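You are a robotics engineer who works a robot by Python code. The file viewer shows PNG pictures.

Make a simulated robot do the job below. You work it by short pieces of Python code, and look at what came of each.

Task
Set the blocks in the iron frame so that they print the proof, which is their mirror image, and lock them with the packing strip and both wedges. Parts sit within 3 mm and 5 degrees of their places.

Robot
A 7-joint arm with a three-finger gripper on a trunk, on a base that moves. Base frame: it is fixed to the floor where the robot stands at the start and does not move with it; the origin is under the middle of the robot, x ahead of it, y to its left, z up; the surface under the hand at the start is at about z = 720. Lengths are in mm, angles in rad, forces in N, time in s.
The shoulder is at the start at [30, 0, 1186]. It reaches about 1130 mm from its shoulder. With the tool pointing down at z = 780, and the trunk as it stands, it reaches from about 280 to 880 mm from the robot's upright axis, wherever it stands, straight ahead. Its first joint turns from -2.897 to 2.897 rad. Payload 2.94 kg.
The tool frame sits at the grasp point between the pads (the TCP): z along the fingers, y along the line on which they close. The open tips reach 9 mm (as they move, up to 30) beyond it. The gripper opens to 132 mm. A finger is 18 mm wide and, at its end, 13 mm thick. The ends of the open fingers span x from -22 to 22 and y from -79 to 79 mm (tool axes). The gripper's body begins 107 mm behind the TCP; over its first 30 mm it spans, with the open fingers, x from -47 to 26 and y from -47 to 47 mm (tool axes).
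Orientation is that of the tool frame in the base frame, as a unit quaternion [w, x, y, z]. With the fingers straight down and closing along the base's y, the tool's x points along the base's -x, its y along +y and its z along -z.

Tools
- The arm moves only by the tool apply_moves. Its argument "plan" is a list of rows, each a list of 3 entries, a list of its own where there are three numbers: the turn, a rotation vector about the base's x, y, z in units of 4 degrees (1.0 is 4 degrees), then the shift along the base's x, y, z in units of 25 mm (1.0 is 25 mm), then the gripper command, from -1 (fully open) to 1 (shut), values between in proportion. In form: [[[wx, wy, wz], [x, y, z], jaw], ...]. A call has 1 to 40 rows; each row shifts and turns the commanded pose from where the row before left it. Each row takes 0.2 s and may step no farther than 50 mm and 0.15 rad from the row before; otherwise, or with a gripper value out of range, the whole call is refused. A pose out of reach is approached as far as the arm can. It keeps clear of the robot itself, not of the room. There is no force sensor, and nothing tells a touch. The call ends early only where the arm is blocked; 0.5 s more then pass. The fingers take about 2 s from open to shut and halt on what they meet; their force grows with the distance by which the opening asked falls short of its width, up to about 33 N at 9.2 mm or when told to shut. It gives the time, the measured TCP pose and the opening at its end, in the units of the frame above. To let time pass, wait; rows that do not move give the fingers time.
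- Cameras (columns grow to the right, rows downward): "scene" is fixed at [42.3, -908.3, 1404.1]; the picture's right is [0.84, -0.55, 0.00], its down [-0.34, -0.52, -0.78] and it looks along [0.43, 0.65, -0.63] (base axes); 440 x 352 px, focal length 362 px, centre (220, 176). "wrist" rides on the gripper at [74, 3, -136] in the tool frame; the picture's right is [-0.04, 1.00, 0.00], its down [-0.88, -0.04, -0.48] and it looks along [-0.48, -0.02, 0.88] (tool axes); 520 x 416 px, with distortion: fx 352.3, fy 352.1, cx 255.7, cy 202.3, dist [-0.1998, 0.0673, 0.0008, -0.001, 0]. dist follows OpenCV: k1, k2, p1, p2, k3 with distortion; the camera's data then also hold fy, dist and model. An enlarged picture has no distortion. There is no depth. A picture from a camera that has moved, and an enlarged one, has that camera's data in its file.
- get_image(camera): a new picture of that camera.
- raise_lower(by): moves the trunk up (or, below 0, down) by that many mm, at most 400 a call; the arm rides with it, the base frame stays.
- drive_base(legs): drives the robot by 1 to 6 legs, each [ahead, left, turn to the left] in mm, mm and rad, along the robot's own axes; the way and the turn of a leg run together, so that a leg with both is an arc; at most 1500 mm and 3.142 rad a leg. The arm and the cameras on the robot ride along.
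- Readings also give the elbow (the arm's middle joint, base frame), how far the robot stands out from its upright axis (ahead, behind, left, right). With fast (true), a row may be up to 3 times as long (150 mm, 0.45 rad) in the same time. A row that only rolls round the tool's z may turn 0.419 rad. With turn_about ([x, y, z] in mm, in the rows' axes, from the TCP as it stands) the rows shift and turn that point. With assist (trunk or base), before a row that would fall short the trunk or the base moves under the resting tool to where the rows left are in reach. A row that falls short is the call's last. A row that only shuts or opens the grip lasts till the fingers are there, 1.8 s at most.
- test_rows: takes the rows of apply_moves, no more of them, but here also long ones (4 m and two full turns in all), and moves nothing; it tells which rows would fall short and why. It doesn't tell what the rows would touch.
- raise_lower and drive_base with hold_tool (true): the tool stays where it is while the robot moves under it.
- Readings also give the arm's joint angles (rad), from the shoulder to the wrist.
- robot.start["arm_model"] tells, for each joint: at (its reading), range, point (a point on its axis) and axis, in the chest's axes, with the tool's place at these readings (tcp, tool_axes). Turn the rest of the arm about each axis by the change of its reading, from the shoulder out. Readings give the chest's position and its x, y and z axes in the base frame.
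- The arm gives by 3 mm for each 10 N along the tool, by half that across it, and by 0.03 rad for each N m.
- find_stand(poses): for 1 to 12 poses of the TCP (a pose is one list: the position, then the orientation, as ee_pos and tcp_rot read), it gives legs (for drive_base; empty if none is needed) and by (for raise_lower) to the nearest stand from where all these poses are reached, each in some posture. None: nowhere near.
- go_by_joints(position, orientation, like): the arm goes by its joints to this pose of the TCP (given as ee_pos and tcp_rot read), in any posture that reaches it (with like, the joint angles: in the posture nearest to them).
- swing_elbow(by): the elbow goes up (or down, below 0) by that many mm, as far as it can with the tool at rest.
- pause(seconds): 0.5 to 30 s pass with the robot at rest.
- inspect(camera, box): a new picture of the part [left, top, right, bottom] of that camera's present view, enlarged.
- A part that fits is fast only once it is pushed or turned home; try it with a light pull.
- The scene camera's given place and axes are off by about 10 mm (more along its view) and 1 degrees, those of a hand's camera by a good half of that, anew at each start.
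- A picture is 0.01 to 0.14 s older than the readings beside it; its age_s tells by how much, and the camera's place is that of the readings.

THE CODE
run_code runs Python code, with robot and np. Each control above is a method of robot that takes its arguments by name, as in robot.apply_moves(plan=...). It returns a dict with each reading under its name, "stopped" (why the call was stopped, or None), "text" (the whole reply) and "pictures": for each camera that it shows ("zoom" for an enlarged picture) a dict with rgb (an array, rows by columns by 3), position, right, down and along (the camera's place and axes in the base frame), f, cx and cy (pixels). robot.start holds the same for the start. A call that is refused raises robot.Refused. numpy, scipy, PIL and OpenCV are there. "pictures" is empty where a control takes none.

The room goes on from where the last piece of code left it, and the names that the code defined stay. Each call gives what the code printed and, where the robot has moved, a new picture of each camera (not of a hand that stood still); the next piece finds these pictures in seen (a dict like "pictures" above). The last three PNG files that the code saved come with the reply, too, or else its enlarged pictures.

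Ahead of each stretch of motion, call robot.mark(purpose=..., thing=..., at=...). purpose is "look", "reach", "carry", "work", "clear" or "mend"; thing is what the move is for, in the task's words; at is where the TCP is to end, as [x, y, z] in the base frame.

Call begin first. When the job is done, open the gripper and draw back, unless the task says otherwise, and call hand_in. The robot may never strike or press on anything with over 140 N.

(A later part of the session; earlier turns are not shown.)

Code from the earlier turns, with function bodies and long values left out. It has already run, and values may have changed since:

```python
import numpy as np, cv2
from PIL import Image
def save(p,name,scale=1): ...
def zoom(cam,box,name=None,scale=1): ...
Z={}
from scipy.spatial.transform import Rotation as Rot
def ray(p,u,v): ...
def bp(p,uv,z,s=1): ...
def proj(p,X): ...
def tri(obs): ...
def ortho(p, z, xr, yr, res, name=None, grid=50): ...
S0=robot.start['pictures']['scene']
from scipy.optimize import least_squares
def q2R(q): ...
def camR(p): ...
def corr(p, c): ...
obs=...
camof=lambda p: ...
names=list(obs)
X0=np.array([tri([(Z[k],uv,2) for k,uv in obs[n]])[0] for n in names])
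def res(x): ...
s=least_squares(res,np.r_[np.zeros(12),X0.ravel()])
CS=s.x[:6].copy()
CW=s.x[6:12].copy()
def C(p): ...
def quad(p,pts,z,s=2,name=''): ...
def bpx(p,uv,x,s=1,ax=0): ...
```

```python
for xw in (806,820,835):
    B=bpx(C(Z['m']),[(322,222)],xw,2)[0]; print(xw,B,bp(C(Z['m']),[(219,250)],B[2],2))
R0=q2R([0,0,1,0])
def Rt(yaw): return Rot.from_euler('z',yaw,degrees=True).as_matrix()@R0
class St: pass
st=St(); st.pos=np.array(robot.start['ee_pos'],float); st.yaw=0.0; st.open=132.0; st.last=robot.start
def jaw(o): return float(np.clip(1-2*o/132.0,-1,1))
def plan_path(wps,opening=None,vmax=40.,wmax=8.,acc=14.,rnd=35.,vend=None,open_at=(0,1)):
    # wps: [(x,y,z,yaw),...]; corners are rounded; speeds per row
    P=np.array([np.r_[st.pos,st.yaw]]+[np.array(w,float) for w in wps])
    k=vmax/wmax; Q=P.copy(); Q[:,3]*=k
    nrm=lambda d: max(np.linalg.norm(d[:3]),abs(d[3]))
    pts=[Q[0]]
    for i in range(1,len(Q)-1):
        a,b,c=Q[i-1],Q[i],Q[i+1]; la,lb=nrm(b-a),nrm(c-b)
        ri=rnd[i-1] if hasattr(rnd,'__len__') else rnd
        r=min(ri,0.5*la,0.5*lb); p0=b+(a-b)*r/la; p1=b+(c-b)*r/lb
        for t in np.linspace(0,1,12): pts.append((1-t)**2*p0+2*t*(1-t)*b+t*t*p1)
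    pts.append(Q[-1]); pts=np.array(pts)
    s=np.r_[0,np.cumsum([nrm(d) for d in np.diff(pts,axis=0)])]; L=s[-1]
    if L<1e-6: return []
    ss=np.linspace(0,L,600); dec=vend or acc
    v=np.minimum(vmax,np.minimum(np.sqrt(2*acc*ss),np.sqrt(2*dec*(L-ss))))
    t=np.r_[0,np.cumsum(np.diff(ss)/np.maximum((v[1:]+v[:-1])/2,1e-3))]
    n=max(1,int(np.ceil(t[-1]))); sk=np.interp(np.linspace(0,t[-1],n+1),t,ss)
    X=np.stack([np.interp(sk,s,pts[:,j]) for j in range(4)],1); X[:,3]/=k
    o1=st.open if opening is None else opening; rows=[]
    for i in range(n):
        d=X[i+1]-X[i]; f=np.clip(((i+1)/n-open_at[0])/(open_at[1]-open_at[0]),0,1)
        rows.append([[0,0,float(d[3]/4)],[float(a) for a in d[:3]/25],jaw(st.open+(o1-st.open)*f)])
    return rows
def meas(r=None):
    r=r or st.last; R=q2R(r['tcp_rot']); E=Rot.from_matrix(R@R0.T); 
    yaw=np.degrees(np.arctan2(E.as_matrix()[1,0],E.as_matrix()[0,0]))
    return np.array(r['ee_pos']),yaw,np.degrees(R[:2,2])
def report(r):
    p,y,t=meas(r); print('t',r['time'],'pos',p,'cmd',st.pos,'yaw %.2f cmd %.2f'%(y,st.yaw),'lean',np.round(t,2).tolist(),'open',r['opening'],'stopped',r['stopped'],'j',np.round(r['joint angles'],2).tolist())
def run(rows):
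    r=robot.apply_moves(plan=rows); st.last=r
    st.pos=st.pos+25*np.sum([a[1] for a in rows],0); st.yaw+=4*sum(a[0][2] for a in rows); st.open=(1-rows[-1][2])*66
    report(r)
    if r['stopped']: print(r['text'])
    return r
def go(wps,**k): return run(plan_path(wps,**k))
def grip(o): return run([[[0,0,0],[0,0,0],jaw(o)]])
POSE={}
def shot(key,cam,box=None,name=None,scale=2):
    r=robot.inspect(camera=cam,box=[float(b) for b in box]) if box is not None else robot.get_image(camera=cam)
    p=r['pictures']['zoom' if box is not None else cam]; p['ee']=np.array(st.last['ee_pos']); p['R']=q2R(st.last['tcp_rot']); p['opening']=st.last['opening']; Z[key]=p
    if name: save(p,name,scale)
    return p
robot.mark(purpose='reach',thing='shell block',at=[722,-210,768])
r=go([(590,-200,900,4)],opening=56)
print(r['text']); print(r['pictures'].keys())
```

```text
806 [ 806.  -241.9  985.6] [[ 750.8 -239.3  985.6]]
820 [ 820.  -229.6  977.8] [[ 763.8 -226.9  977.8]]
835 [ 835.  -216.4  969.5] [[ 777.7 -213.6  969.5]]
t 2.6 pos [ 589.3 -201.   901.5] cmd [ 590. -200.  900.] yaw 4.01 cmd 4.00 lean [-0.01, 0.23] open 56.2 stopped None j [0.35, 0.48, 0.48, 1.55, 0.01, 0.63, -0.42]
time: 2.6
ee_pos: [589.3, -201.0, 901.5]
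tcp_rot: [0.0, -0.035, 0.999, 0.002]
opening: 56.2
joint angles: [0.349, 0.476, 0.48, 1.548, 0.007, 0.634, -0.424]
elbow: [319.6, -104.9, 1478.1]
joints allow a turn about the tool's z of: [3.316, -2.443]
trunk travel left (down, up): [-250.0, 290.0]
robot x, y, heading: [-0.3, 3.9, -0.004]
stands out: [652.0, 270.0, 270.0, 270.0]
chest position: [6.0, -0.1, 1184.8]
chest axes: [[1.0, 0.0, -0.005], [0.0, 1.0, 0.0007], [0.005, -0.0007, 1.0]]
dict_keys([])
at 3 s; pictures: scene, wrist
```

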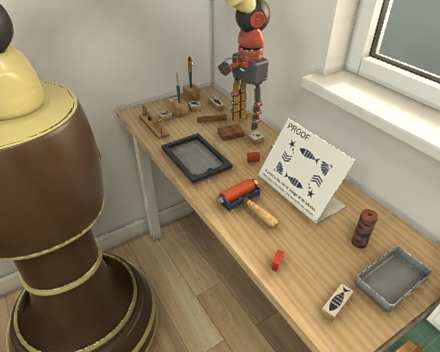

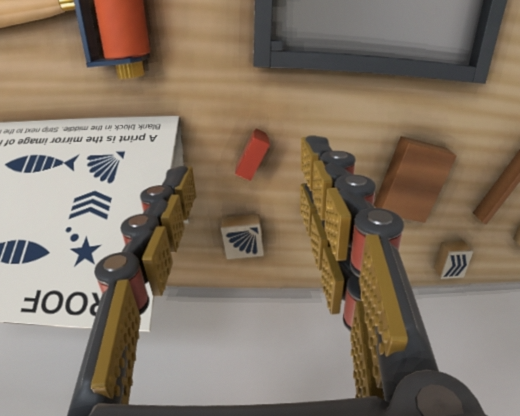

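```python
shot('s1a','scene',[160,50,240,114],'z0.png')
shot('s1b','scene',[165,85,235,141],'z1.png')
shot('s1c','scene',[205,45,310,129],'z2.png')
```

```text
at 3 s; pictures: z0.png, z1.png, z2.png
```

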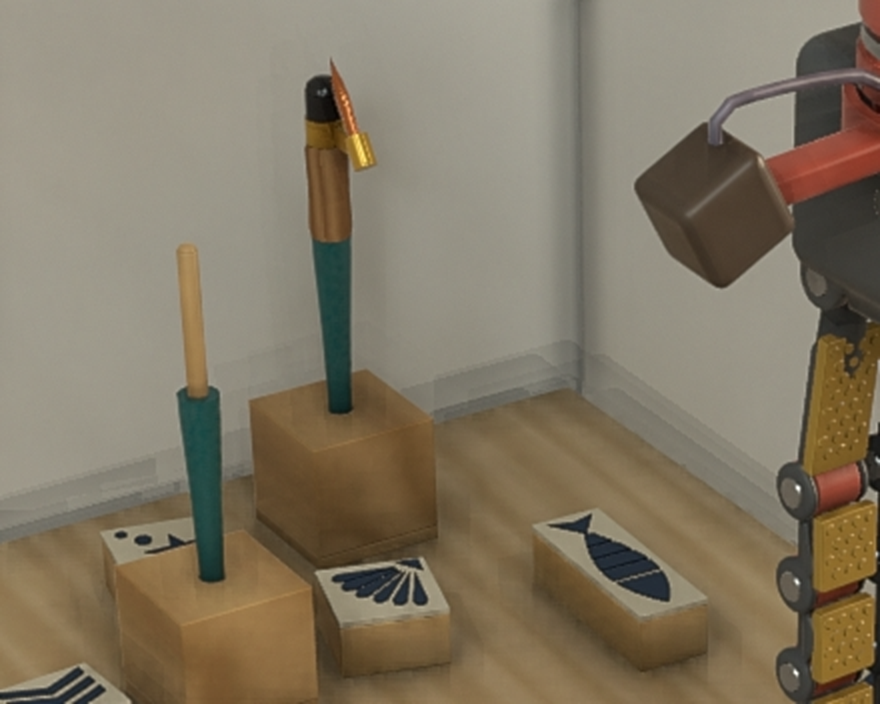

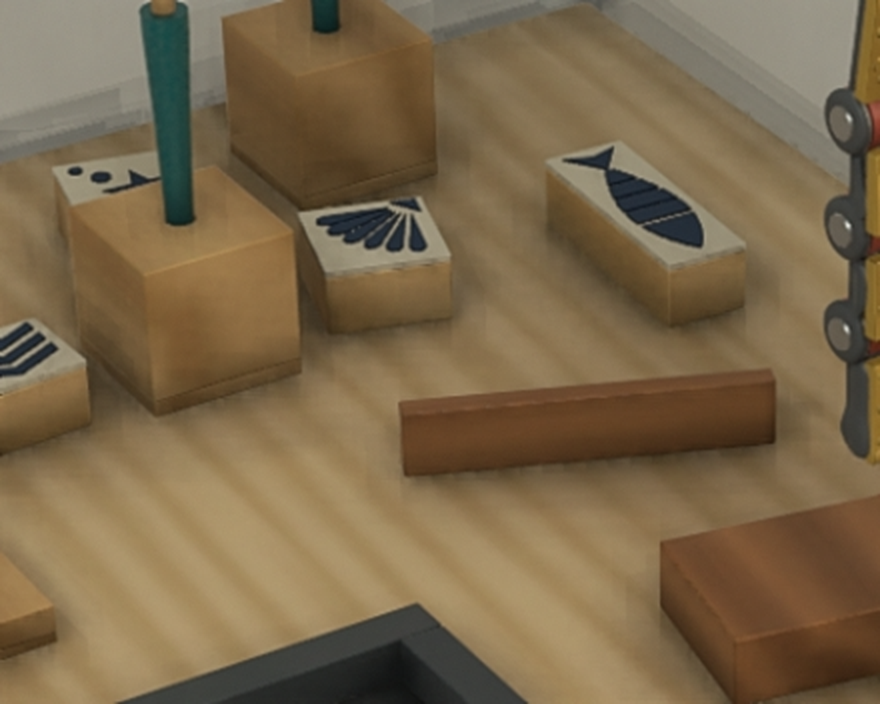

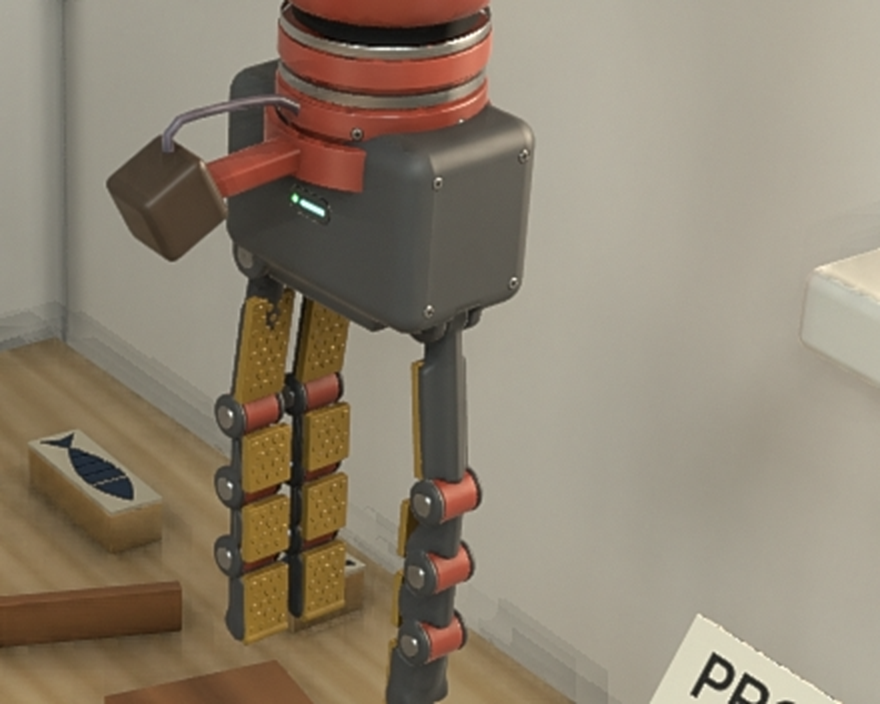

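```python
shot('w1a','wrist',[165,115,355,267],'z0.png')
shot('w1b','wrist',[330,125,520,290],'z1.png')
shot('w1c','wrist',[235,0,520,110],'z2.png')
```

```text
at 3 s; pictures: z0.png, z1.png, z2.png
```

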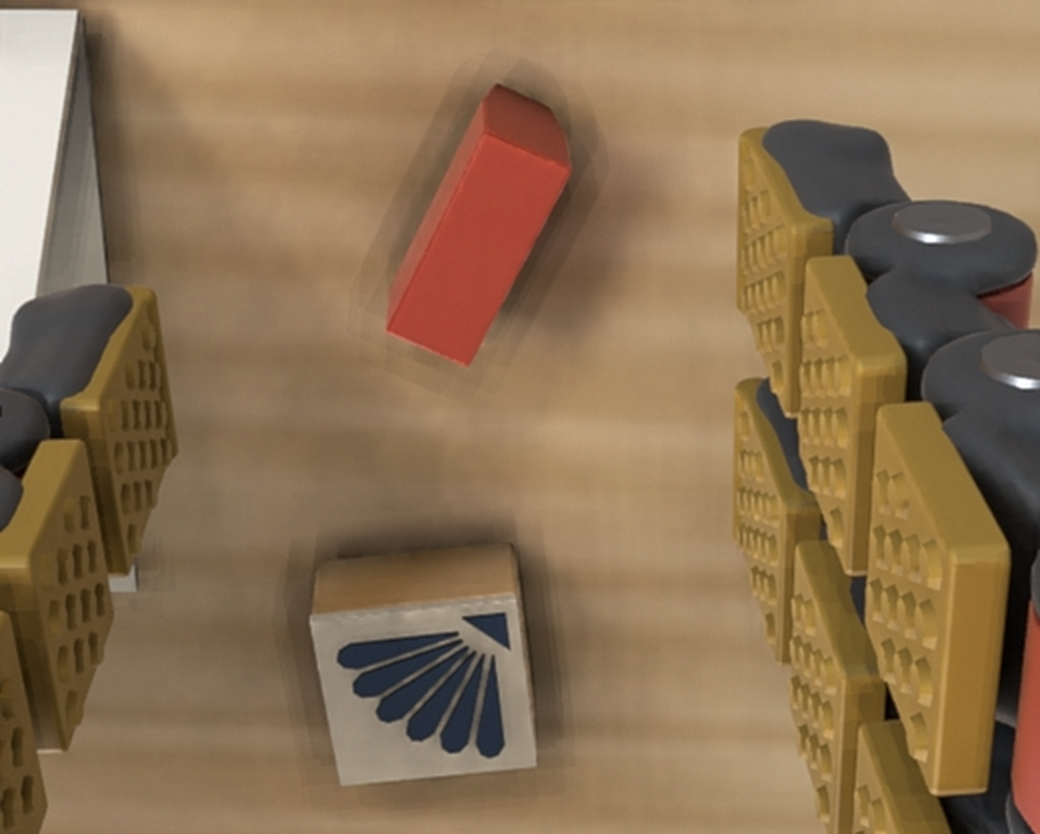

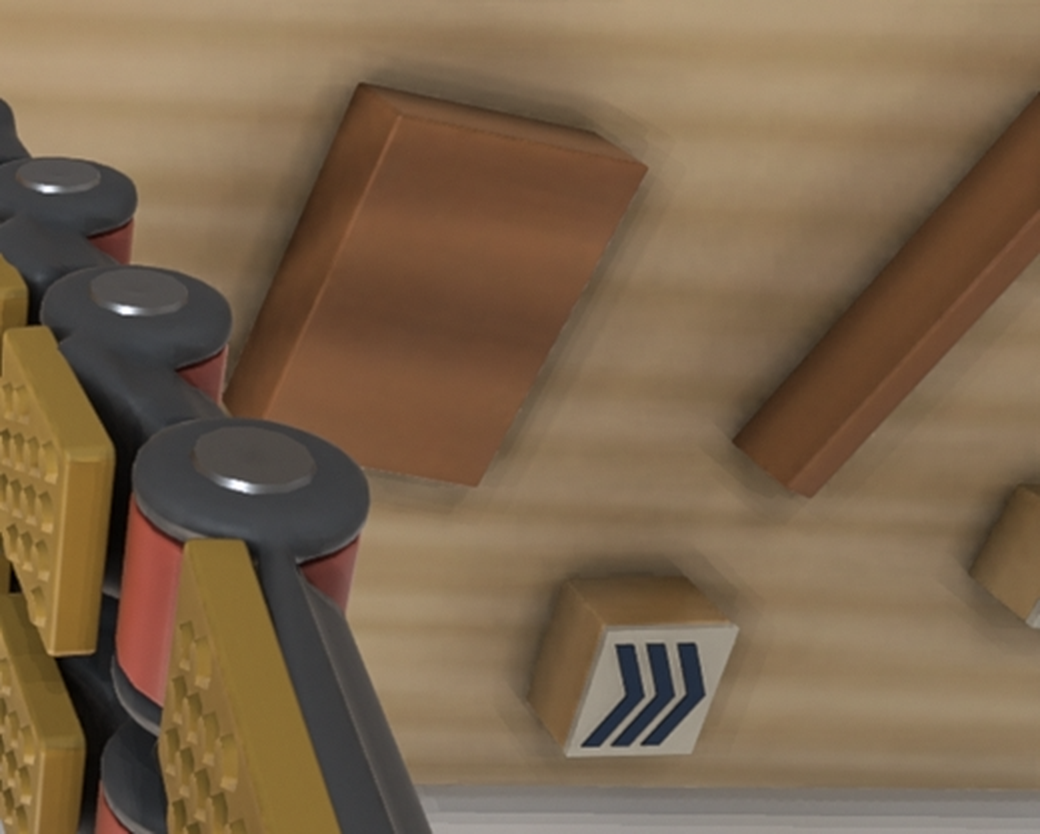

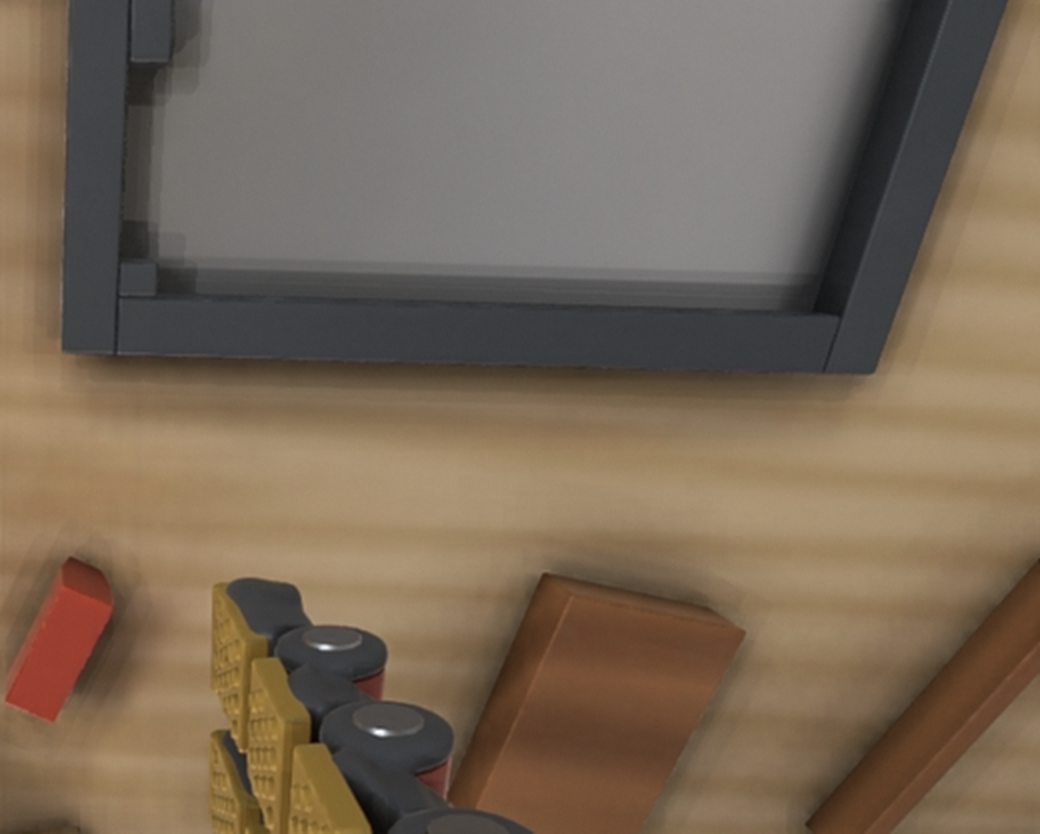

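```python
shot('s1d','scene',[220,85,290,141],'z0.png')
shot('w1d','wrist',[270,125,380,213],'z1.png')
shot('w1e','wrist',[130,150,240,238],'z2.png')
```

```text
at 3 s; pictures: z0.png, z1.png, z2.png
```

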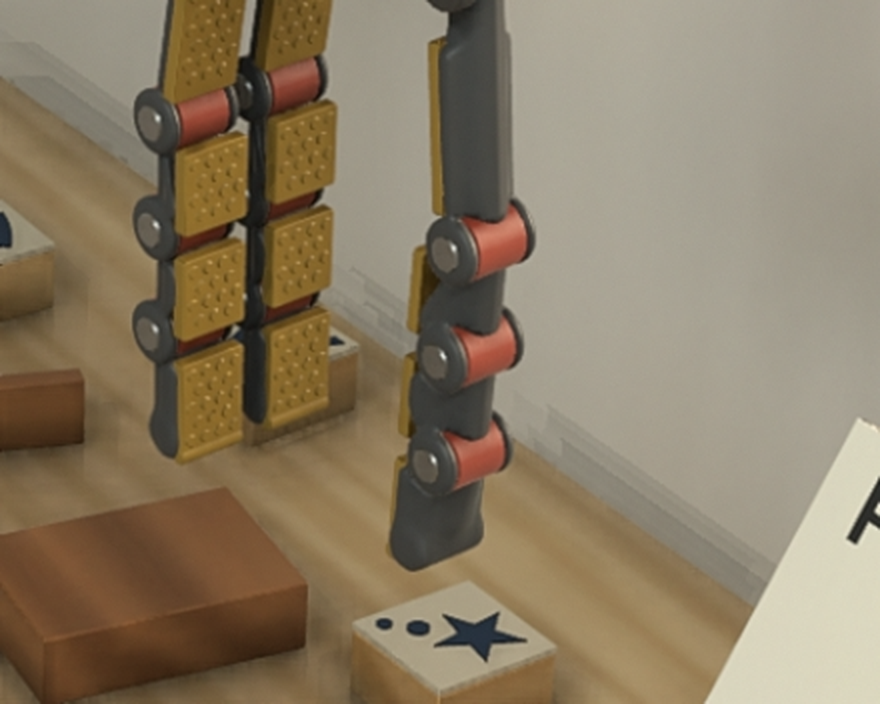

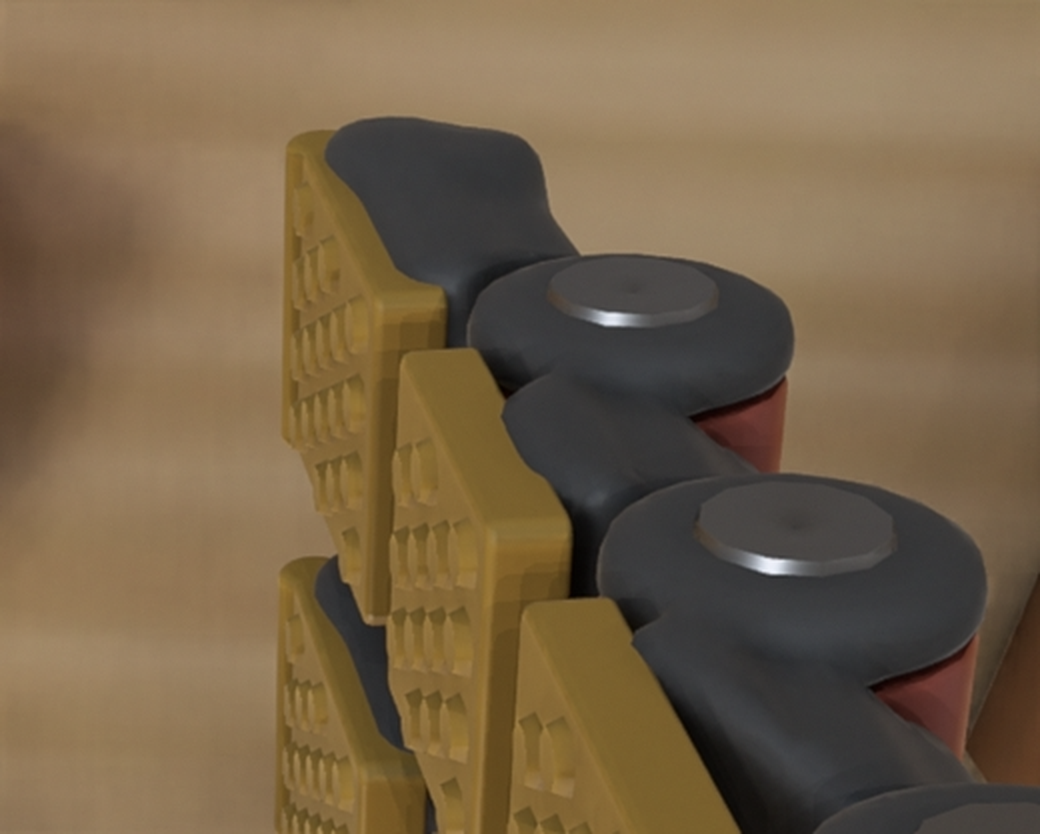

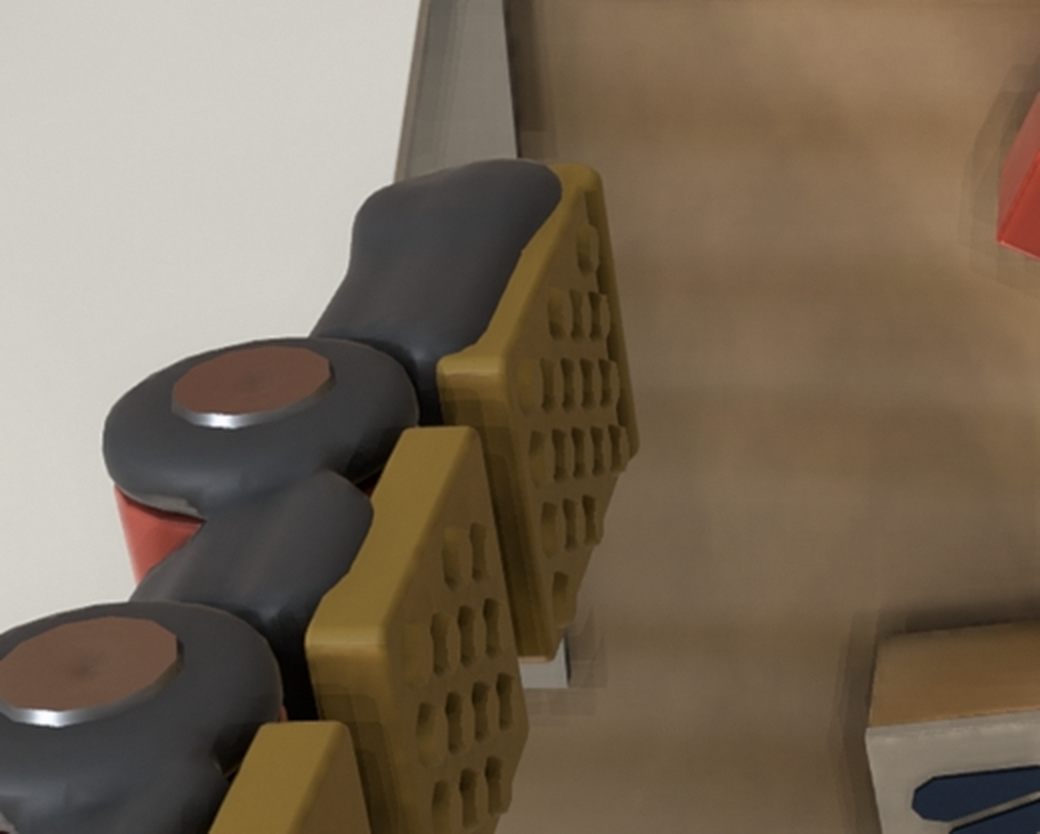

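```python
for k,p in Z.items():
    if 'ee' not in p: p['ee']=np.array(robot.start['ee_pos'],float); p['R']=q2R(robot.start['tcp_rot']); p['opening']=131.8
def add(n,*o): obs.setdefault(n,[]).extend(o)
add('w1',('w1a',(570,168))); add('w2',('w1a',(469,366))); add('w3',('w1a',(388,329))); add('w4',('w1a',(485,133))); add('w4b',('w1a',(497,84)))
add('F_fr',('w1c',(63,351))); add('F_fl',('w1c',(875,373)),('c',(449,84)),('s1b',(418,603))); add('F_ifl',('w1c',(839,316)),('c',(435,112)),('s1b',(402,639)))
add('lug2',('w1c',(168,62))); add('lug4',('w1c',(157,263)))
add('h1',('f',(109,505)),('w1a',(311,616))); add('h2',('f',(286,483)),('w1a',(516,594))); add('h3',('f',(300,613)),('w1a',(537,767))); add('h4',('f',(130,635)),('w1a',(342,785)))
add('h1b',('f',(101,443)),('w1a',(318,563))); add('h2b',('f',(267,420)),('w1a',(512,543)))
add('card',('w1a',(78,10)))
add('cardTL',('o',(314,78)),('d',(970,719)),('m',(124,530)))
add('b1',('s1b',(661,543)),('w1b',(647,167))); add('b2',('s1d',(226,489)),('w1b',(478,486))); add('b4',('s1d',(45,641)),('w1b',(401,114))); add('b4b',('s1d',(46,703)),('w1b',(362,84)))
add('c1',('b',(441,297)),('w1b',(738,626))); add('c2',('b',(533,265)),('w1b',(692,754))); add('c3',('b',(590,302)),('w1b',(566,756))); add('c4',('b',(498,337)),('w1b',(607,628))); add('c4b',('b',(498,389)),('w1b',(569,578)))
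add('st1',('s1b',(772,369)),('w1b',(810,497))); add('st2',('s1b',(775,379)),('w1b',(787,490))); add('st2b',('s1b',(775,442)),('w1b',(734,441)))
tobs={
'pA3':[('s1d',(149,331)),('w1d',(633,288))],'pA2':[('s1d',(149,231)),('w1d',(796,523))],
'pT3':[('s1d',(425,466)),('w1e',(253,383))],'pT2':[('s1d',(435,362)),('w1e',(83,664))],
'A+':[('s1d',(183,462)),('w1d',(288,143))],'A-':[('s1d',(242,441)),('w1d',(283,440))],
'B+':[('s1d',(271,427)),('w1d',(280,572))],'B-':[('s1d',(328,407)),('w1a',(735,535))],
'T+':[('w1e',(598,172))],'T-':[('w1e',(639,452))],
'opA3':[('i',(225,429)),('j',(900,562))],'opA2':[('i',(214,307)),('e',(794,652))],
'oA+':[('i',(267,583)),('j',(564,450))],'oA-':[('i',(346,557)),('j',(535,648))],
'oB+':[('i',(383,547)),('j',(520,730))],'oB-':[('i',(457,522)),('e',(295,768))],
'sc1':[('n',(486,576)),('s1c',(438,183))],'sc2':[('n',(600,547)),('s1c',(524,156))],'sc3':[('i',(580,194)),('s1c',(429,311))],'sc4':[('i',(751,146)),('s1c',(513,284))],
'camlow':[('n',(182,657)),('s1c',(171,261))],'camout':[('n',(108,565)),('s1c',(106,184))],
}
zgroups=[['F_nr','F_fr','F_nl','F_inl','F_fl','F_ifl'],['s1','s2','s3','s4','h1','h2','h3','h4','c1','c2','c3','c4'],['w1','w2','w3','w4','v1','v2','v3'],['s4b','w4b','v3b','h1b','h2b','b4b','c4b','st2b'],['b1','b2','b4'],['st1','st2']]
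PE={}
def pkey(p): return tuple(np.round(p['ee'],1))+tuple(np.round(p['R'][:,0],3))
def Cp(p,cs,cw,pe):
    if camof(p)=='scene': return corr(p,cs)
    q=corr(p,cw); D=Rot.from_rotvec(np.radians(pe[:3])).as_matrix()
    for a in ('right','down','along'): q[a]=D@q[a]
    q['position']=p['ee']+pe[3:]+D@(q['position']-p['ee']); return q
def toolpose(p,pe): return p['ee']+pe[3:],Rot.from_rotvec(np.radians(pe[:3])).as_matrix()@p['R']
def C(p): return Cp(p,CS,CW,PE.get(pkey(p),np.zeros(6)))
def BA(extra=None,verbose=True):
    global CS,CW,PE,WP,TP
    names=list(obs); tn=list(tobs)
    keys=sorted({k for d in (obs,tobs) for n in d for k,_ in d[n]}); poses=sorted({pkey(Z[k]) for k in keys})
    X0=[WP[n] if n in WP else tri([(C(Z[k]),uv,2) for k,uv in obs[n]])[0] for n in names]
    T0=[TP.get(n,np.array([0,-20,0.])) for n in tn]
    nP=len(poses); o1=12+6*nP; o2=o1+3*len(names)
    byk={k:([(i,uv) for i,n in enumerate(names) for kk,uv in obs[n] if kk==k],[(i,uv) for i,n in enumerate(tn) for kk,uv in tobs[n] if kk==k]) for k in keys}
    pi={k:poses.index(pkey(Z[k])) for k in keys}
    def res(x,dbg=False):
        pe=x[12:o1].reshape(-1,6); X=x[o1:o2].reshape(-1,3); T=x[o2:].reshape(-1,3); r=[]
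        for k in keys:
            c=Cp(Z[k],x[:6],x[6:12],pe[pi[k]]); a,b=byk[k]; t,R=toolpose(Z[k],pe[pi[k]])
            P=[X[i] for i,_ in a]+[t+R@T[i] for i,_ in b]; e=proj(c,P)*2-np.array([uv for _,uv in a+b]); r.append(e.ravel()/1.5)
            if dbg:
                for n,ee in zip([names[i] for i,_ in a]+[tn[i] for i,_ in b],e):
                    if np.abs(ee).max()>3.5: print('  off',k,n,ee)
        r+=[x[:3]/0.8,x[3:6]/10,x[6:9]/0.45,x[9:12]/4,(pe/np.array([.06,.06,.06,.3,.3,.3])).ravel()]
        W=dict(zip(names,X)); t=dict(zip(tn,T))
        for g in zgroups:
            z=np.array([W[n][2] for n in g]); r.append((z-z.mean())/0.2)
        r.append(np.array([t['A+'][0]+t['B-'][0],t['A-'][0]+t['B+'][0],t['T+'][0]+t['T-'][0],t['oA+'][0]+t['oB-'][0],t['oA-'][0]+t['oB+'][0],
           t['A+'][2]-t['B-'][2],t['A-'][2]-t['B+'][2],t['A+'][2]-t['A-'][2],t['T+'][2]-t['T-'][2],t['T+'][2]-t['A+'][2],t['T+'][1]+t['A+'][1],t['T-'][1]+t['B-'][1],t['A+'][1]-t['B-'][1],
           t['pA3'][1]+t['pT3'][1],t['pA2'][1]+t['pT2'][1],t['pA3'][2]-t['pT3'][2],t['pA2'][2]-t['pT2'][2],t['pA3'][0]-t['opA3'][0],t['pA3'][0]-t['pA2'][0],t['pT3'][0]-t['pT2'][0],t['oA+'][2]-t['oB-'][2]])/0.2)
        r.append(np.array([t['sc1'][0]+t['sc2'][0],t['sc3'][0]+t['sc4'][0],t['sc1'][1]-t['sc2'][1],t['sc3'][1]-t['sc4'][1],t['sc1'][1]-t['sc3'][1],t['sc1'][2]-t['sc2'][2]])/np.array([20,20,.5,.5,.5,.5]))
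        if extra: r.append(np.array(extra(W,t)))
        return np.concatenate(r)
    x0=np.r_[CS,CW,np.concatenate([PE.get(p,np.zeros(6)) for p in poses]),np.ravel(X0),np.ravel(T0)]
    s=least_squares(res,x0,loss='soft_l1',f_scale=2.0,max_nfev=40); x=s.x; res(x,True)
    CS=x[:6].copy(); CW=x[6:12].copy(); PE=dict(zip(poses,x[12:o1].reshape(-1,6))); WP=dict(zip(names,x[o1:o2].reshape(-1,3))); TP=dict(zip(tn,x[o2:].reshape(-1,3)))
    sd=np.sqrt(np.diag(np.linalg.pinv(s.jac.T@s.jac)))
    print('cost',s.cost,'CS',np.round(CS,2).tolist(),'CW',np.round(CW,2).tolist(),'sd',np.round(sd[6:12],2).tolist())
    for p in poses: print('pose',p[:3],np.round(PE[p],2).tolist())
    if verbose:
        for i,n in enumerate(names): print(n,WP[n],sd[o1+3*i:o1+3*i+3])
        for i,n in enumerate(tn): print(n,TP[n],sd[o2+3*i:o2+3*i+3])
WP={};TP={}
BA()
```

```text
off c F_nr [-8.7  6.6]
  off c F_nl [-10.8  -2.2]
  off c F_inl [-9.8 -2.4]
  off d card [ 4.2 -0.8]
  off e opA2 [-441.7    0.2]
  off e oB- [-184.1    1.7]
  off f h1 [3.9 0.5]
  off f h4 [ 3.6 -2.3]
  off h v1 [ 1.3 -3.5]
  off h v2 [ 0.8 -4.8]
  off i opA3 [ 34.2 -29.7]
  off i opA2 [101.7  62.5]
  off i oA+ [  -1.2 -107.2]
  off i oA- [ -7.  -94.6]
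  off i oB+ [-11.5 -91.7]
  off i oB- [ -2.7 -66.5]
  off i sc3 [  3.8 228. ]
  off i sc4 [-156.3  274.6]
  off j opA3 [-227.6    0. ]
  off j oA+ [-72.9   0.1]
  off j oA- [-116.5    0.6]
  off j oB+ [-142.7    0.7]
  off n sc1 [ -5.2 312.4]
  off n sc2 [-119.9  341.8]
  off n camlow [169.4 231.3]
  off n camout [243.4 323.3]
  off s1c sc1 [-44.2 314.6]
  off s1c sc2 [-130.6  342. ]
  off s1c sc3 [-25.8 168.9]
  off s1c sc4 [-104.1  195. ]
  off s1c camlow [109.1 239.1]
  off s1c camout [174.1 316.1]
  off s1d b4 [1.3 3.6]
  off s1d pA3 [21.5  0.1]
  off s1d pA2 [26.5  1.6]
  off s1d pT3 [  4.6 -13.3]
  off s1d pT2 [ 5.6 -7.5]
  off s1d A+ [  6.3 -83.4]
  off s1d A- [ -3.6 -82.4]
  off s1d B+ [ -9.3 -77.6]
  off s1d B- [-18.7 -75.2]
  off w1a h4 [-2.8  4.1]
  off w1c F_fr [ 1.6 -4.3]
  off w1c lug2 [ 6.7 -4.4]
  off w1c lug4 [ 4.2 -3.7]
  off w1d pA3 [10.3 -0.4]
  off w1d pA2 [ 7.5 -0.7]
  off w1d A+ [ 6.3 -0.5]
  off w1d A- [ 7.9 -0.3]
  off w1d B+ [ 7.6 -0.2]
  off w1e pT3 [11.  -0.7]
  off w1e pT2 [ 7.7 -1. ]
  off w1e T+ [10.   0.8]
cost 11168.08665570859 CS [0.05, -1.25, 0.12, 26.15, 10.94, 5.03] CW [1.09, 3.19, 1.39, -25.87, 4.4, 22.89] sd [0.32, 0.35, 0.35, 16.17, 4.32, 8.85]
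pose (np.float64(413.8), np.float64(-277.1), np.float64(956.7)) [-1.45, 0.24, 0.05, -2.46, 9.43, 20.79]
pose (np.float64(589.3), np.float64(-201.0), np.float64(901.5)) [0.12, -0.16, 0.03, -4.68, 5.22, 10.94]
F_nr [ 414.4 -204.4  737.9] [ 3.1 17.  15.7]
F_fr [ 554.9 -203.8  737.7] [ 4.  17.1 15.7]
F_nl [416.7  13.  737.8] [ 3.6 20.5 15.7]
F_inl [430.3  -1.3 737.8] [ 3.6 20.3 15.7]
lug1 [ 478.5 -181.3  738.3] [ 3.3 17.4 15.7]
lug2 [ 493.6 -180.6  736.7] [ 3.4 17.4 15.7]
lug3 [ 437.5 -180.6  737.5] [ 3.1 17.3 15.7]
lug4 [ 534.6 -181.   737.7] [ 3.8 17.4 15.7]
s1 [690.3 -95.2 738.7] [ 6.1 18.9 15.8]
s2 [728.9 -95.2 738.7] [ 6.7 19.  15.8]
s3 [ 728.2 -134.8  738.7] [ 6.6 18.4 15.8]
s4 [ 688.5 -134.8  738.7] [ 6.  18.3 15.8]
s4b [ 689.6 -133.6  717.9] [ 6.  18.3 16.1]
w1 [ 618.9 -189.1  746.1] [ 4.9 17.4 15.7]
w2 [ 653.6 -204.5  746.1] [ 5.4 17.2 15.7]
w3 [ 647.1 -218.1  746.2] [ 5.3 17.  15.7]
w4 [ 613.2 -202.6  746.1] [ 4.8 17.2 15.7]
w4b [ 613.4 -199.3  717.9] [ 4.8 17.2 16.1]
v1 [ 454.6 -536.6  745.9] [ 3.6 12.8 15.7]
v2 [ 462.2 -548.8  745.8] [ 3.7 12.7 15.7]
v3 [ 421.4 -556.6  745.9] [ 3.6 12.6 15.7]
v3b [ 421.9 -557.7  717.6] [ 3.6 12.6 16.1]
card [ 601.5 -268.8  720.7] [ 4.6 16.2 16. ]
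F_fl [556.3   9.5 737.8] [ 4.4 20.5 15.7]
F_ifl [543.3  -4.7 737.9] [ 4.2 20.2 15.7]
h1 [ 706.5 -232.1  738.6] [ 6.2 16.9 15.8]
h2 [ 702.3 -194.4  738.7] [ 6.2 17.4 15.8]
h3 [ 741.4 -189.   738.7] [ 6.8 17.6 15.8]
h4 [ 745.2 -226.8  738.6] [ 6.9 17.  15.8]
h1b [ 707.6 -231.2  717.9] [ 6.3 16.9 16.1]
h2b [ 703.4 -193.8  717.9] [ 6.2 17.4 16.1]
cardTL [ 692.7 -273.4  886. ] [ 6.1 16.2 13.9]
b1 [627.8  -1.8 737.7] [ 5.2 20.4 15.8]
b2 [703.7 -17.  737.7] [ 6.4 20.2 15.8]
b4 [617.2 -56.7 737.8] [ 5.  19.4 15.8]
b4b [617.1 -55.9 718. ] [ 5.  19.5 16.1]
c1 [742.9  58.4 738.7] [ 7.1 21.5 15.8]
c2 [782.2  60.1 738.7] [ 7.8 21.6 15.8]
c3 [782.3  27.1 738.7] [ 7.7 21.  15.8]
c4 [743.   25.4 738.7] [ 7.1 21.  15.8]
c4b [743.3  27.7 717.9] [ 7.1 21.  16.1]
st1 [707.2  63.6 737.7] [ 6.7 21.7 15.9]
st2 [705.1  57.5 737.7] [ 6.6 21.5 15.9]
st2b [703.6  57.3 717.9] [ 6.5 21.5 16.1]
pA3 [10.6 17.6 12.3] [ 1.9 16.8  9.6]
pA2 [ 10.1  16.9 -12.1] [ 2.  16.8  9.4]
pT3 [ -0.3 -57.9  12.3] [ 1.9 15.9  9.6]
pT2 [ -0.3 -59.7 -12.1] [ 1.9 15.9  9.4]
A+ [17.2  2.5 15.2] [ 0.7 16.6  9.1]
A- [ 3.2  2.6 15.2] [ 0.2 16.6  9.1]
B+ [-3.4  2.6 15.1] [ 0.2 16.6  9.1]
B- [-17.1   2.6  15.4] [ 0.7 16.6  9.1]
T+ [  7.5 -42.   15.1] [ 0.4 16.1  9.1]
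T- [ -6.3 -42.2  15. ] [ 0.4 16.2  9.1]
opA3 [ 13.2  31.8 -14.3] [ 3.7 23.9 11.6]
opA2 [  4.9  24.  -21.1] [ 79.5 225.7 124.1]
oA+ [16.6 24.9 -2.4] [ 0.7 17.1  9. ]
oA- [ 2.8 21.6 -2.5] [14.6 34.9 29. ]
oB+ [-2.8 19.1 -3.3] [14.6 34.2 26.3]
oB- [-16.5  11.9  -2.3] [ 0.7 17.2  9. ]
sc1 [-20.5 -23.3 -16.3] [ 28.1  44.6 218.3]
sc2 [-20.2 -23.4 -16.3] [ 39.6  44.6 218.3]
sc3 [-24.5 -22.9 -21.2] [ 27.3  44.6 111.8]
sc4 [-26.5 -23.4 -21.1] [ 41.1  44.6 191.2]
camlow [  9.8  -2.2 -16.4] [592.2 805.5 550.4]
camout [  9.8  -2.2 -16.4] [1046.8 1463.3  978.6]
at 3 s; pictures: none, as the robot has not moved
```

```python
CS=np.array([-0.5,-0.3,-0.3,4.4,-1.9,-0.9]); CW=np.array([-0.3,0.4,0.5,0.3,-0.9,0.3]); PE={}; WP={}; TP={}
def intool(p):
    q=C(p); R=p['R']; q['position']=R.T@(q['position']-p['ee'])
    for a in ('right','down','along'): q[a]=R.T@q[a]
    return q
for n,o in tobs.items():
    if len(o)>1: TP[n],e=tri([(intool(Z[k]),uv,2) for k,uv in o]); print(n,TP[n],e)
TP['T+']=np.array([9,-28,28.]); TP['T-']=np.array([-9,-28,28.])
BA()
```

```text
pA3 [18.2 37.9  2.4] [0.9, 0.9]
pA2 [ 17.7  39.2 -21.9] [0.71, 0.71]
pT3 [  5.4 -42.9   3.2] [0.38, 0.38]
pT2 [  5.4 -43.7 -22.6] [0.38, 0.38]
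A+ [16.6 25.7 31.1] [0.54, 0.54]
A- [-1.2 25.9 32. ] [0.35, 0.35]
B+ [-9.4 25.7 31.2] [0.53, 0.53]
B- [-27.1  26.1  32.2] [0.43, 0.43]
opA3 [ 18.3  72.8 -19.4] [0.75, 0.75]
opA2 [ 18.5  73.2 -45.1] [0.76, 0.76]
oA+ [16.7 61.3  9.3] [0.24, 0.24]
oA- [-0.9 61.2  9.2] [0.38, 0.38]
oB+ [-9.1 61.2  9.6] [0.53, 0.53]
oB- [-26.2  61.2   9.4] [0.54, 0.54]
sc1 [   7.9  -44.1 -153.6] [0.0, 0.0]
sc2 [ -26.7  -43.3 -153. ] [0.02, 0.02]
sc3 [   7.4  -43.6 -113.5] [0.05, 0.05]
sc4 [ -25.8  -44.4 -113.6] [0.12, 0.12]
camlow [  73.   -2. -132.] [0.07, 0.07]
camout [  82.    17.9 -151.1] [0.22, 0.22]
  off b c4b [-3.5 -0. ]
  off c F_nr [-3.8  4.5]
cost 49.3241204661794 CS [-0.56, -0.42, -0.42, 0.93, -0.01, -8.95] CW [-0.33, 0.49, 0.41, 1.95, -5.7, -1.67] sd [0.13, 0.09, 0.1, 0.27, 1.97, 3.54]
pose (np.float64(413.8), np.float64(-277.1), np.float64(956.7)) [0.07, -0.04, 0.06, 0.01, 0.19, 0.12]
pose (np.float64(589.3), np.float64(-201.0), np.float64(901.5)) [-0.06, 0.03, -0.03, 0.62, -0.2, -0.13]
F_nr [ 406.8 -197.9  736. ] [0.6 0.5 4.2]
F_fr [ 547.9 -197.3  735.9] [0.7 0.4 4.2]
F_nl [409.3  14.  735.9] [0.7 1.1 4.2]
F_inl [422.7   0.4 735.9] [0.7 1.1 4.2]
lug1 [ 470.8 -175.1  736.6] [0.7 0.6 4.3]
lug2 [ 485.4 -174.3  735.4] [0.6 0.5 4.2]
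lug3 [ 429.7 -174.4  735.6] [0.7 0.6 4.3]
lug4 [ 527.  -174.6  736.4] [0.6 0.5 4.2]
s1 [684.5 -89.7 738.4] [1.  0.8 4.3]
s2 [724.  -89.5 738.4] [1.2 0.8 4.3]
s3 [ 723.9 -128.8  738.4] [1.1 0.7 4.3]
s4 [ 683.2 -129.1  738.4] [1.  0.7 4.3]
s4b [ 685. -128.  717.] [1.1 0.7 4.3]
w1 [ 612.6 -182.5  745.6] [0.7 0.5 4.2]
w2 [ 648.5 -198.3  745.6] [0.8 0.5 4.2]
w3 [ 641.9 -212.   745.7] [0.8 0.5 4.2]
w4 [ 606.8 -196.2  745.6] [0.7 0.4 4.2]
w4b [ 607.6 -193.8  717. ] [0.8 0.5 4.3]
v1 [ 446.3 -532.5  745.7] [0.8 1.1 4.2]
v2 [ 454.  -545.2  745.7] [0.8 1.1 4.2]
v3 [ 412.6 -552.3  745.7] [0.8 1.2 4.2]
v3b [ 413.8 -554.1  716.9] [0.8 1.2 4.2]
card [ 594.9 -264.8  721.6] [0.7 0.5 4.3]
F_fl [548.7  14.2 735.9] [0.8 1.1 4.2]
F_ifl [535.6   0.3 736. ] [0.8 1.  4.2]
h1 [ 704.2 -227.1  738.3] [1.1 0.5 4.3]
h2 [ 699.  -188.4  738.4] [1.  0.5 4.3]
h3 [ 739.6 -183.2  738.4] [1.2 0.6 4.3]
h4 [ 744.5 -221.9  738.4] [1.2 0.6 4.3]
h1b [ 705.8 -226.9  717. ] [1.1 0.6 4.3]
h2b [ 700.7 -188.7  717. ] [1.1 0.6 4.3]
cardTL [ 689.6 -263.8  885.5] [1.2 0.6 4.2]
b1 [620.2   2.7 736.9] [0.9 1.1 4.3]
b2 [697.1 -11.6 736.9] [1.2 1.1 4.3]
b4 [610.1 -50.6 736.9] [0.9 0.9 4.3]
b4b [610.3 -50.6 717. ] [0.9 0.9 4.3]
c1 [734.8  61.  738.4] [1.3 1.4 4.3]
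c2 [774.6  63.1 738.4] [1.4 1.4 4.3]
c3 [775.7  31.3 738.4] [1.4 1.3 4.3]
c4 [735.8  29.3 738.4] [1.3 1.2 4.3]
c4b [736.9  31.3 716.9] [1.3 1.2 4.3]
st1 [698.4  65.  738.1] [1.5 1.8 4.4]
st2 [696.3  59.1 738.1] [1.5 1.8 4.4]
st2b [696.1  59.4 716.9] [1.2 1.3 4.3]
pA3 [23.6 40.7  4. ] [0.2 0.2 4.1]
pA2 [ 23.5  41.5 -21.7] [0.2 0.2 4.1]
pT3 [ 10.6 -40.7   4. ] [0.2 0.2 4.1]
pT2 [ 10.6 -41.5 -21.7] [0.2 0.2 4.1]
A+ [21.8 28.3 32.6] [0.1 0.2 4.1]
A- [ 4.2 28.3 32.5] [0.1 0.2 4.1]
B+ [-4.2 28.2 32.5] [0.1 0.2 4.1]
B- [-21.7  28.4  32.7] [0.2 0.2 4.1]
T+ [  8.9 -28.3  32.5] [0.1 0.2 4.1]
T- [ -9.  -28.3  32.5] [0.1 0.2 4.1]
opA3 [ 23.6  75.7 -17.7] [0.3 0.5 4.1]
opA2 [ 24.   75.8 -44. ] [0.5 0.8 4.1]
oA+ [21.5 64.1 11.4] [0.2 0.3 4.1]
oA- [ 4.1 63.9 11. ] [0.2 0.4 4.1]
oB+ [-4.1 63.8 11.3] [0.2 0.4 4.1]
oB- [-21.5  64.   11.4] [0.2 0.4 4.1]
sc1 [  12.2  -40.5 -152.7] [1.4 1.6 4.1]
sc2 [ -22.1  -40.5 -152.6] [1.5 1.6 4.1]
sc3 [  12.   -40.5 -112.4] [1.3 1.6 4.2]
sc4 [ -22.   -40.5 -112.1] [1.4 1.6 4.2]
camlow [  78.8    0.9 -131.4] [1.6 2.5 4.2]
camout [  87.9   20.9 -150.8] [1.5 2.5 4.2]
at 3 s; pictures: none, as the robot has not moved
```

```python
ex=lambda W,t:[(t['oA+'][2]-9)/0.4,(t['oB-'][2]-9)/0.4]
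BA(ex,False)
ZT=WP['s4b'][2]; print('table',ZT,'block',WP['s1'][2],'frame',WP['F_nr'][2],'tip',TP['A+'])
p=shot('s1f','scene',[90,170,200,258],'z0.png')
print('table corner',bp(C(Z['s1a']),[(573,391),(0,545)],ZT,2))
for y in (320,330,340,350,360): print(y,bpx(C(Z['s1a']),[(580,100),(583,330)],y,2,1))
def draw(p,lines,name,s=2,col=(0,255,255)):
    im=cv2.resize(np.ascontiguousarray(p['rgb'].astype(np.uint8)),None,fx=s,fy=s,interpolation=cv2.INTER_CUBIC); c=C(p)
    for L in lines:
        uv=proj(c,L)*s-0.5; cv2.polylines(im,[np.round(uv*16).astype(np.int32)],False,col,1,cv2.LINE_AA,4)
    Image.fromarray(im).save(name)
def boxl(x,y,z,t=np.zeros(3),R=np.eye(3)):
    r=lambda zz:[(x[0],y[0],zz),(x[1],y[0],zz),(x[1],y[1],zz),(x[0],y[1],zz),(x[0],y[0],zz)]
    L=[r(z[0]),r(z[1])]+[[a,b] for a,b in zip(r(z[0])[:4],r(z[1])[:4])]
    return [np.array(l,float)@R.T+t for l in L]
p=shot('s1g','scene',[200,0,300,100]); 
circ=lambda r,z:np.array([(r*np.cos(a),r*np.sin(a),z) for a in np.linspace(0,2*np.pi,40)])@p['R'].T+p['ee']
draw(p,boxl((-47,26),(-47,47),(-107,-165),p['ee'],p['R'])+[circ(35,-185),circ(45,-270)],'z1.png')
```

```text
off c F_nr [-3.7  4.6]
cost 47.739294761622034 CS [-0.57, -0.45, -0.42, 1.33, -2.23, -7.76] CW [-0.3, 0.51, 0.4, 1.89, -4.48, -3.24] sd [0.13, 0.09, 0.1, 0.27, 0.4, 0.77]
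pose (np.float64(413.8), np.float64(-277.1), np.float64(956.7)) [0.07, -0.04, 0.06, -0.02, 0.24, 0.09]
pose (np.float64(589.3), np.float64(-201.0), np.float64(901.5)) [-0.06, 0.03, -0.03, 0.02, -0.24, -0.09]
table 719.8759152719276 block 741.21752465643 frame 738.9259951602934 tip [21.7 28.2 30.1]
table corner [[803.1 336.  719.9]
 [557.  340.3 719.9]]
320 [[798.2 320.  843.5]
 [798.2 320.  752.7]]
330 [[804.3 330.  838.9]
 [804.4 330.  747.4]]
340 [[810.5 340.  834.3]
 [810.5 340.  742.1]]
350 [[816.6 350.  829.7]
 [816.7 350.  736.7]]
360 [[822.7 360.  825.1]
 [822.8 360.  731.4]]
at 3 s; pictures: z0.png, z1.png
```

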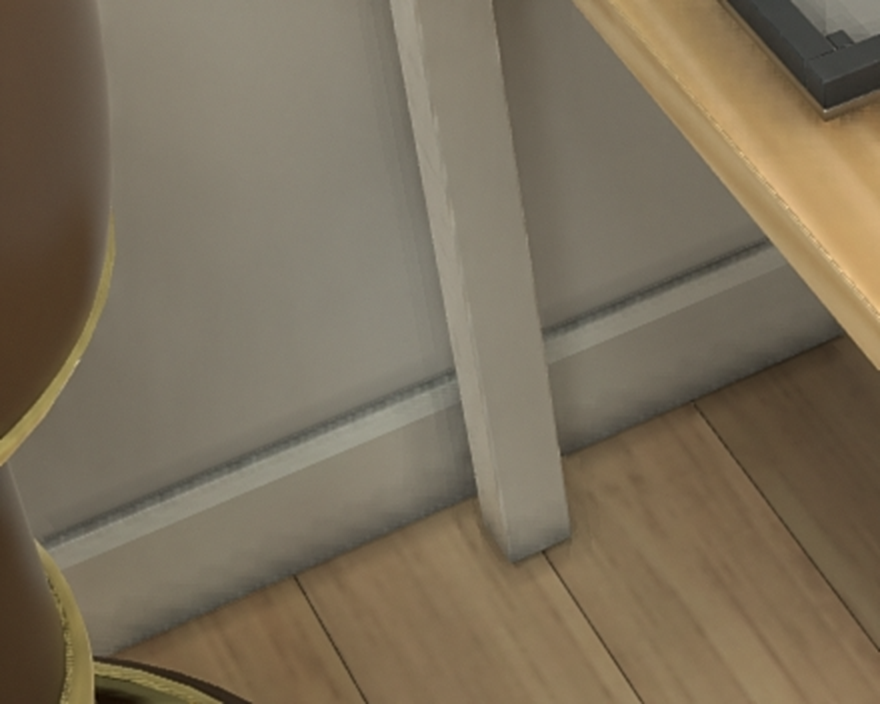

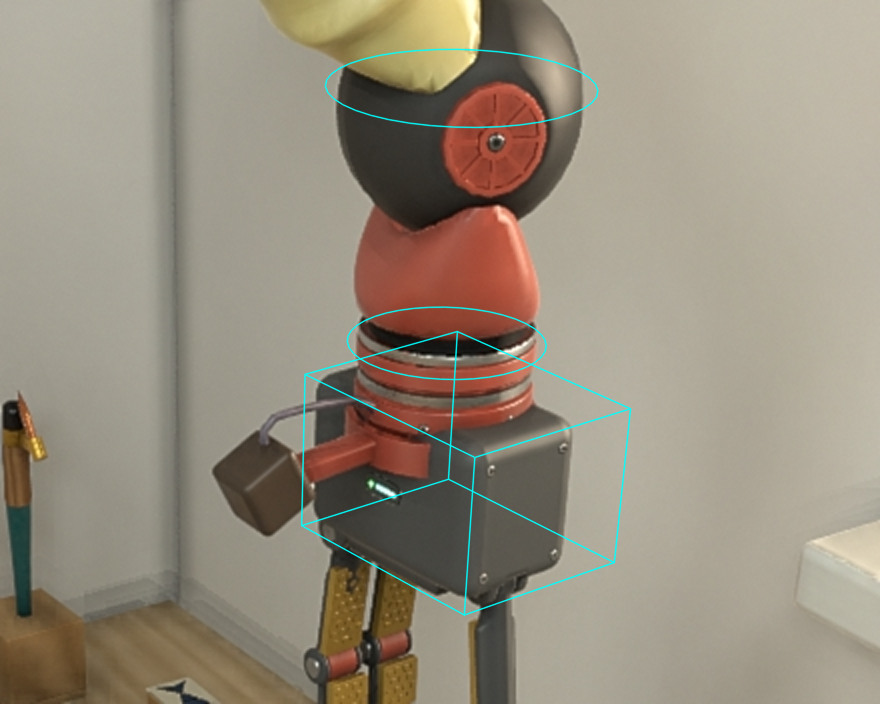

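```python
b=bp(C(Z['s1f']),[(120,655),(297,575),(695,402)],0,2); print('baseboard',b)
t=bpx(C(Z['s1f']),[(250,478)],b[1,1],2,1); print(t, bp(C(Z['s1f']),[(245,460)],t[0,2],2))
for xw in (812,818,825):
    B=bpx(C(Z['m']),[(322,222)],xw,2)[0]; f=bp(C(Z['m']),[(216,252)],B[2],2); print('sill',xw,B,f,bpx(C(Z['m']),[(208,310)],f[0,0],2))
ZB=741.2
q=quad(Z['s1b'],[(299,211),(418,196),(451,260),(326,276)],ZB,name='shell2')
q=quad(Z['s1b'],[(547,159),(618,141),(746,247),(669,268)],ZB,name='fish2')
q=quad(Z['s1b'],[(399,402),(772,369),(775,379),(402,414)],741,name='strip')
q=quad(Z['s1b'],[(53,166),(158,151),(71,204)],ZB,name='star2')
q=quad(Z['a'],[(369,311),(471,278),(517,317),(414,351)],ZB,name='chev1')
q=quad(Z['g'],[(463,146),(609,241),(371,565),(219,457)],ZB,name='fish1')
for nm,k,foot,top,cor in [('stand1','s1b',(158,415),(147,273),[(71,205),(216,167),(294,232),(147,273)]),('stand2','s1a',(319,566),(315,452),[(250,403),(367,370),(434,418),(315,452)])]:
    F=bp(C(Z[k]),[foot],ZT,2)[0]; T=bpx(C(Z[k]),[top],F[1],2,1)[0]; print(nm,F,T); quad(Z[k],cor,T[2],name=nm)
for nm,base,pts in [('pen1',(211,578),[(199,392),(187,245)]),('pen2',(340,410),[(329,238),(318,76),(332,58),(372,165),(353,170)])]:
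    B=bp(C(Z['s1a']),[base],766,2)[0]; print(nm,B); print(bpx(C(Z['s1a']),pts,B[1],2,1))
for n in ['h1','h2','h3','h4','cardTL','card']: print(n,WP[n])
```

```text
baseboard [[181.5 346.3   0. ]
 [296.3 347.8   0. ]
 [576.2 345.7   0. ]]
[[283.  347.8  97.8]] [[285.7 363.4  97.8]]
sill 812 [ 812.  -231.1  982.3] [[ 753.4 -229.3  982.3]] [[ 753.4 -229.8  956.7]]
sill 818 [ 818.  -225.8  979. ] [[ 759. -224.  979.]] [[ 759.  -224.5  953.2]]
sill 825 [ 825.  -219.6  975.1] [[ 765.5 -217.8  975.1]] [[ 765.5 -218.3  949.1]]
shell2 centre [639.1 198.  741.2] sides [37.7 43.  38.8 42.9] dirs [ -17.5 -106.5  162.3   72.1]
    [[627.5, 224.2], [663.4, 212.8], [651.2, 171.6], [614.3, 183.4]]
fish2 centre [720.4 171.1 741.2] sides [25.4 80.7 27.  80.9] dirs [ -3.8 -93.  176.8  85.9]
    [[710.2, 212.3], [735.6, 210.6], [731.4, 130.0], [704.4, 131.6]]
strip centre [645.1  82.3 741. ] sides [110.2   5.9 110.    6.9] dirs [ -22.7 -114.9  157.9   67.3]
    [[595.5, 106.5], [697.2, 64.0], [694.7, 58.7], [592.8, 100.1]]
star2 centre [585.3 280.7 741.2] sides [33.7 42.7 26.6] dirs [ -15.1 -156.6   75.5]
    [[576.7, 292.2], [609.2, 283.4], [570.0, 266.4]]
chev1 centre [509.8 190.8 741.2] sides [39.  32.3 39.  32.3] dirs [   2.6  -88.  -177.4   92. ]
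    [[489.7, 206.0], [528.7, 207.8], [529.9, 175.5], [490.9, 173.7]]
fish1 centre [ 471.  -695.4  741.2] sides [26.9 79.3 27.2 79.3] dirs [ -75.8 -165.7  104.3   14.1]
    [[506.1, -672.6], [512.7, -698.7], [435.9, -718.3], [429.2, -692.0]]
stand1 [548.7 170.8 719.9] [549.1 170.8 767.1]
stand1 centre [573.2 194.8 767.1] sides [48.  48.8 48.2 49.5] dirs [ -2.2 -90.  178.6  89.7]
    [[549.3, 220.3], [597.2, 218.4], [597.2, 169.6], [549.1, 170.8]]
stand2 [648.2 262.4 719.9] [649.3 262.4 764.8]
stand2 centre [673.8 286.7 764.8] sides [49.8 48.1 49.8 47.7] dirs [   1.2  -89.1 -179.2   91. ]
    [[648.5, 310.1], [698.3, 311.2], [699.1, 263.1], [649.3, 262.4]]
pen1 [572.6 196.2 766. ]
[[573.5 196.2 833.6]
 [573.3 196.2 884.3]]
pen2 [672.3 285.1 766. ]
[[671.6 285.1 831.8]
 [670.8 285.1 890.4]
 [676.6 285.1 895.5]
 [690.3 285.1 854.4]
 [682.6 285.1 854.3]]
h1 [ 703.2 -227.   741.2]
h2 [ 698.  -188.5  741.2]
h3 [ 738.5 -183.2  741.2]
h4 [ 743.4 -221.8  741.2]
cardTL [ 688.8 -263.7  887.9]
card [ 594.2 -264.6  724.5]
at 3 s; pictures: none, as the robot has not moved
```

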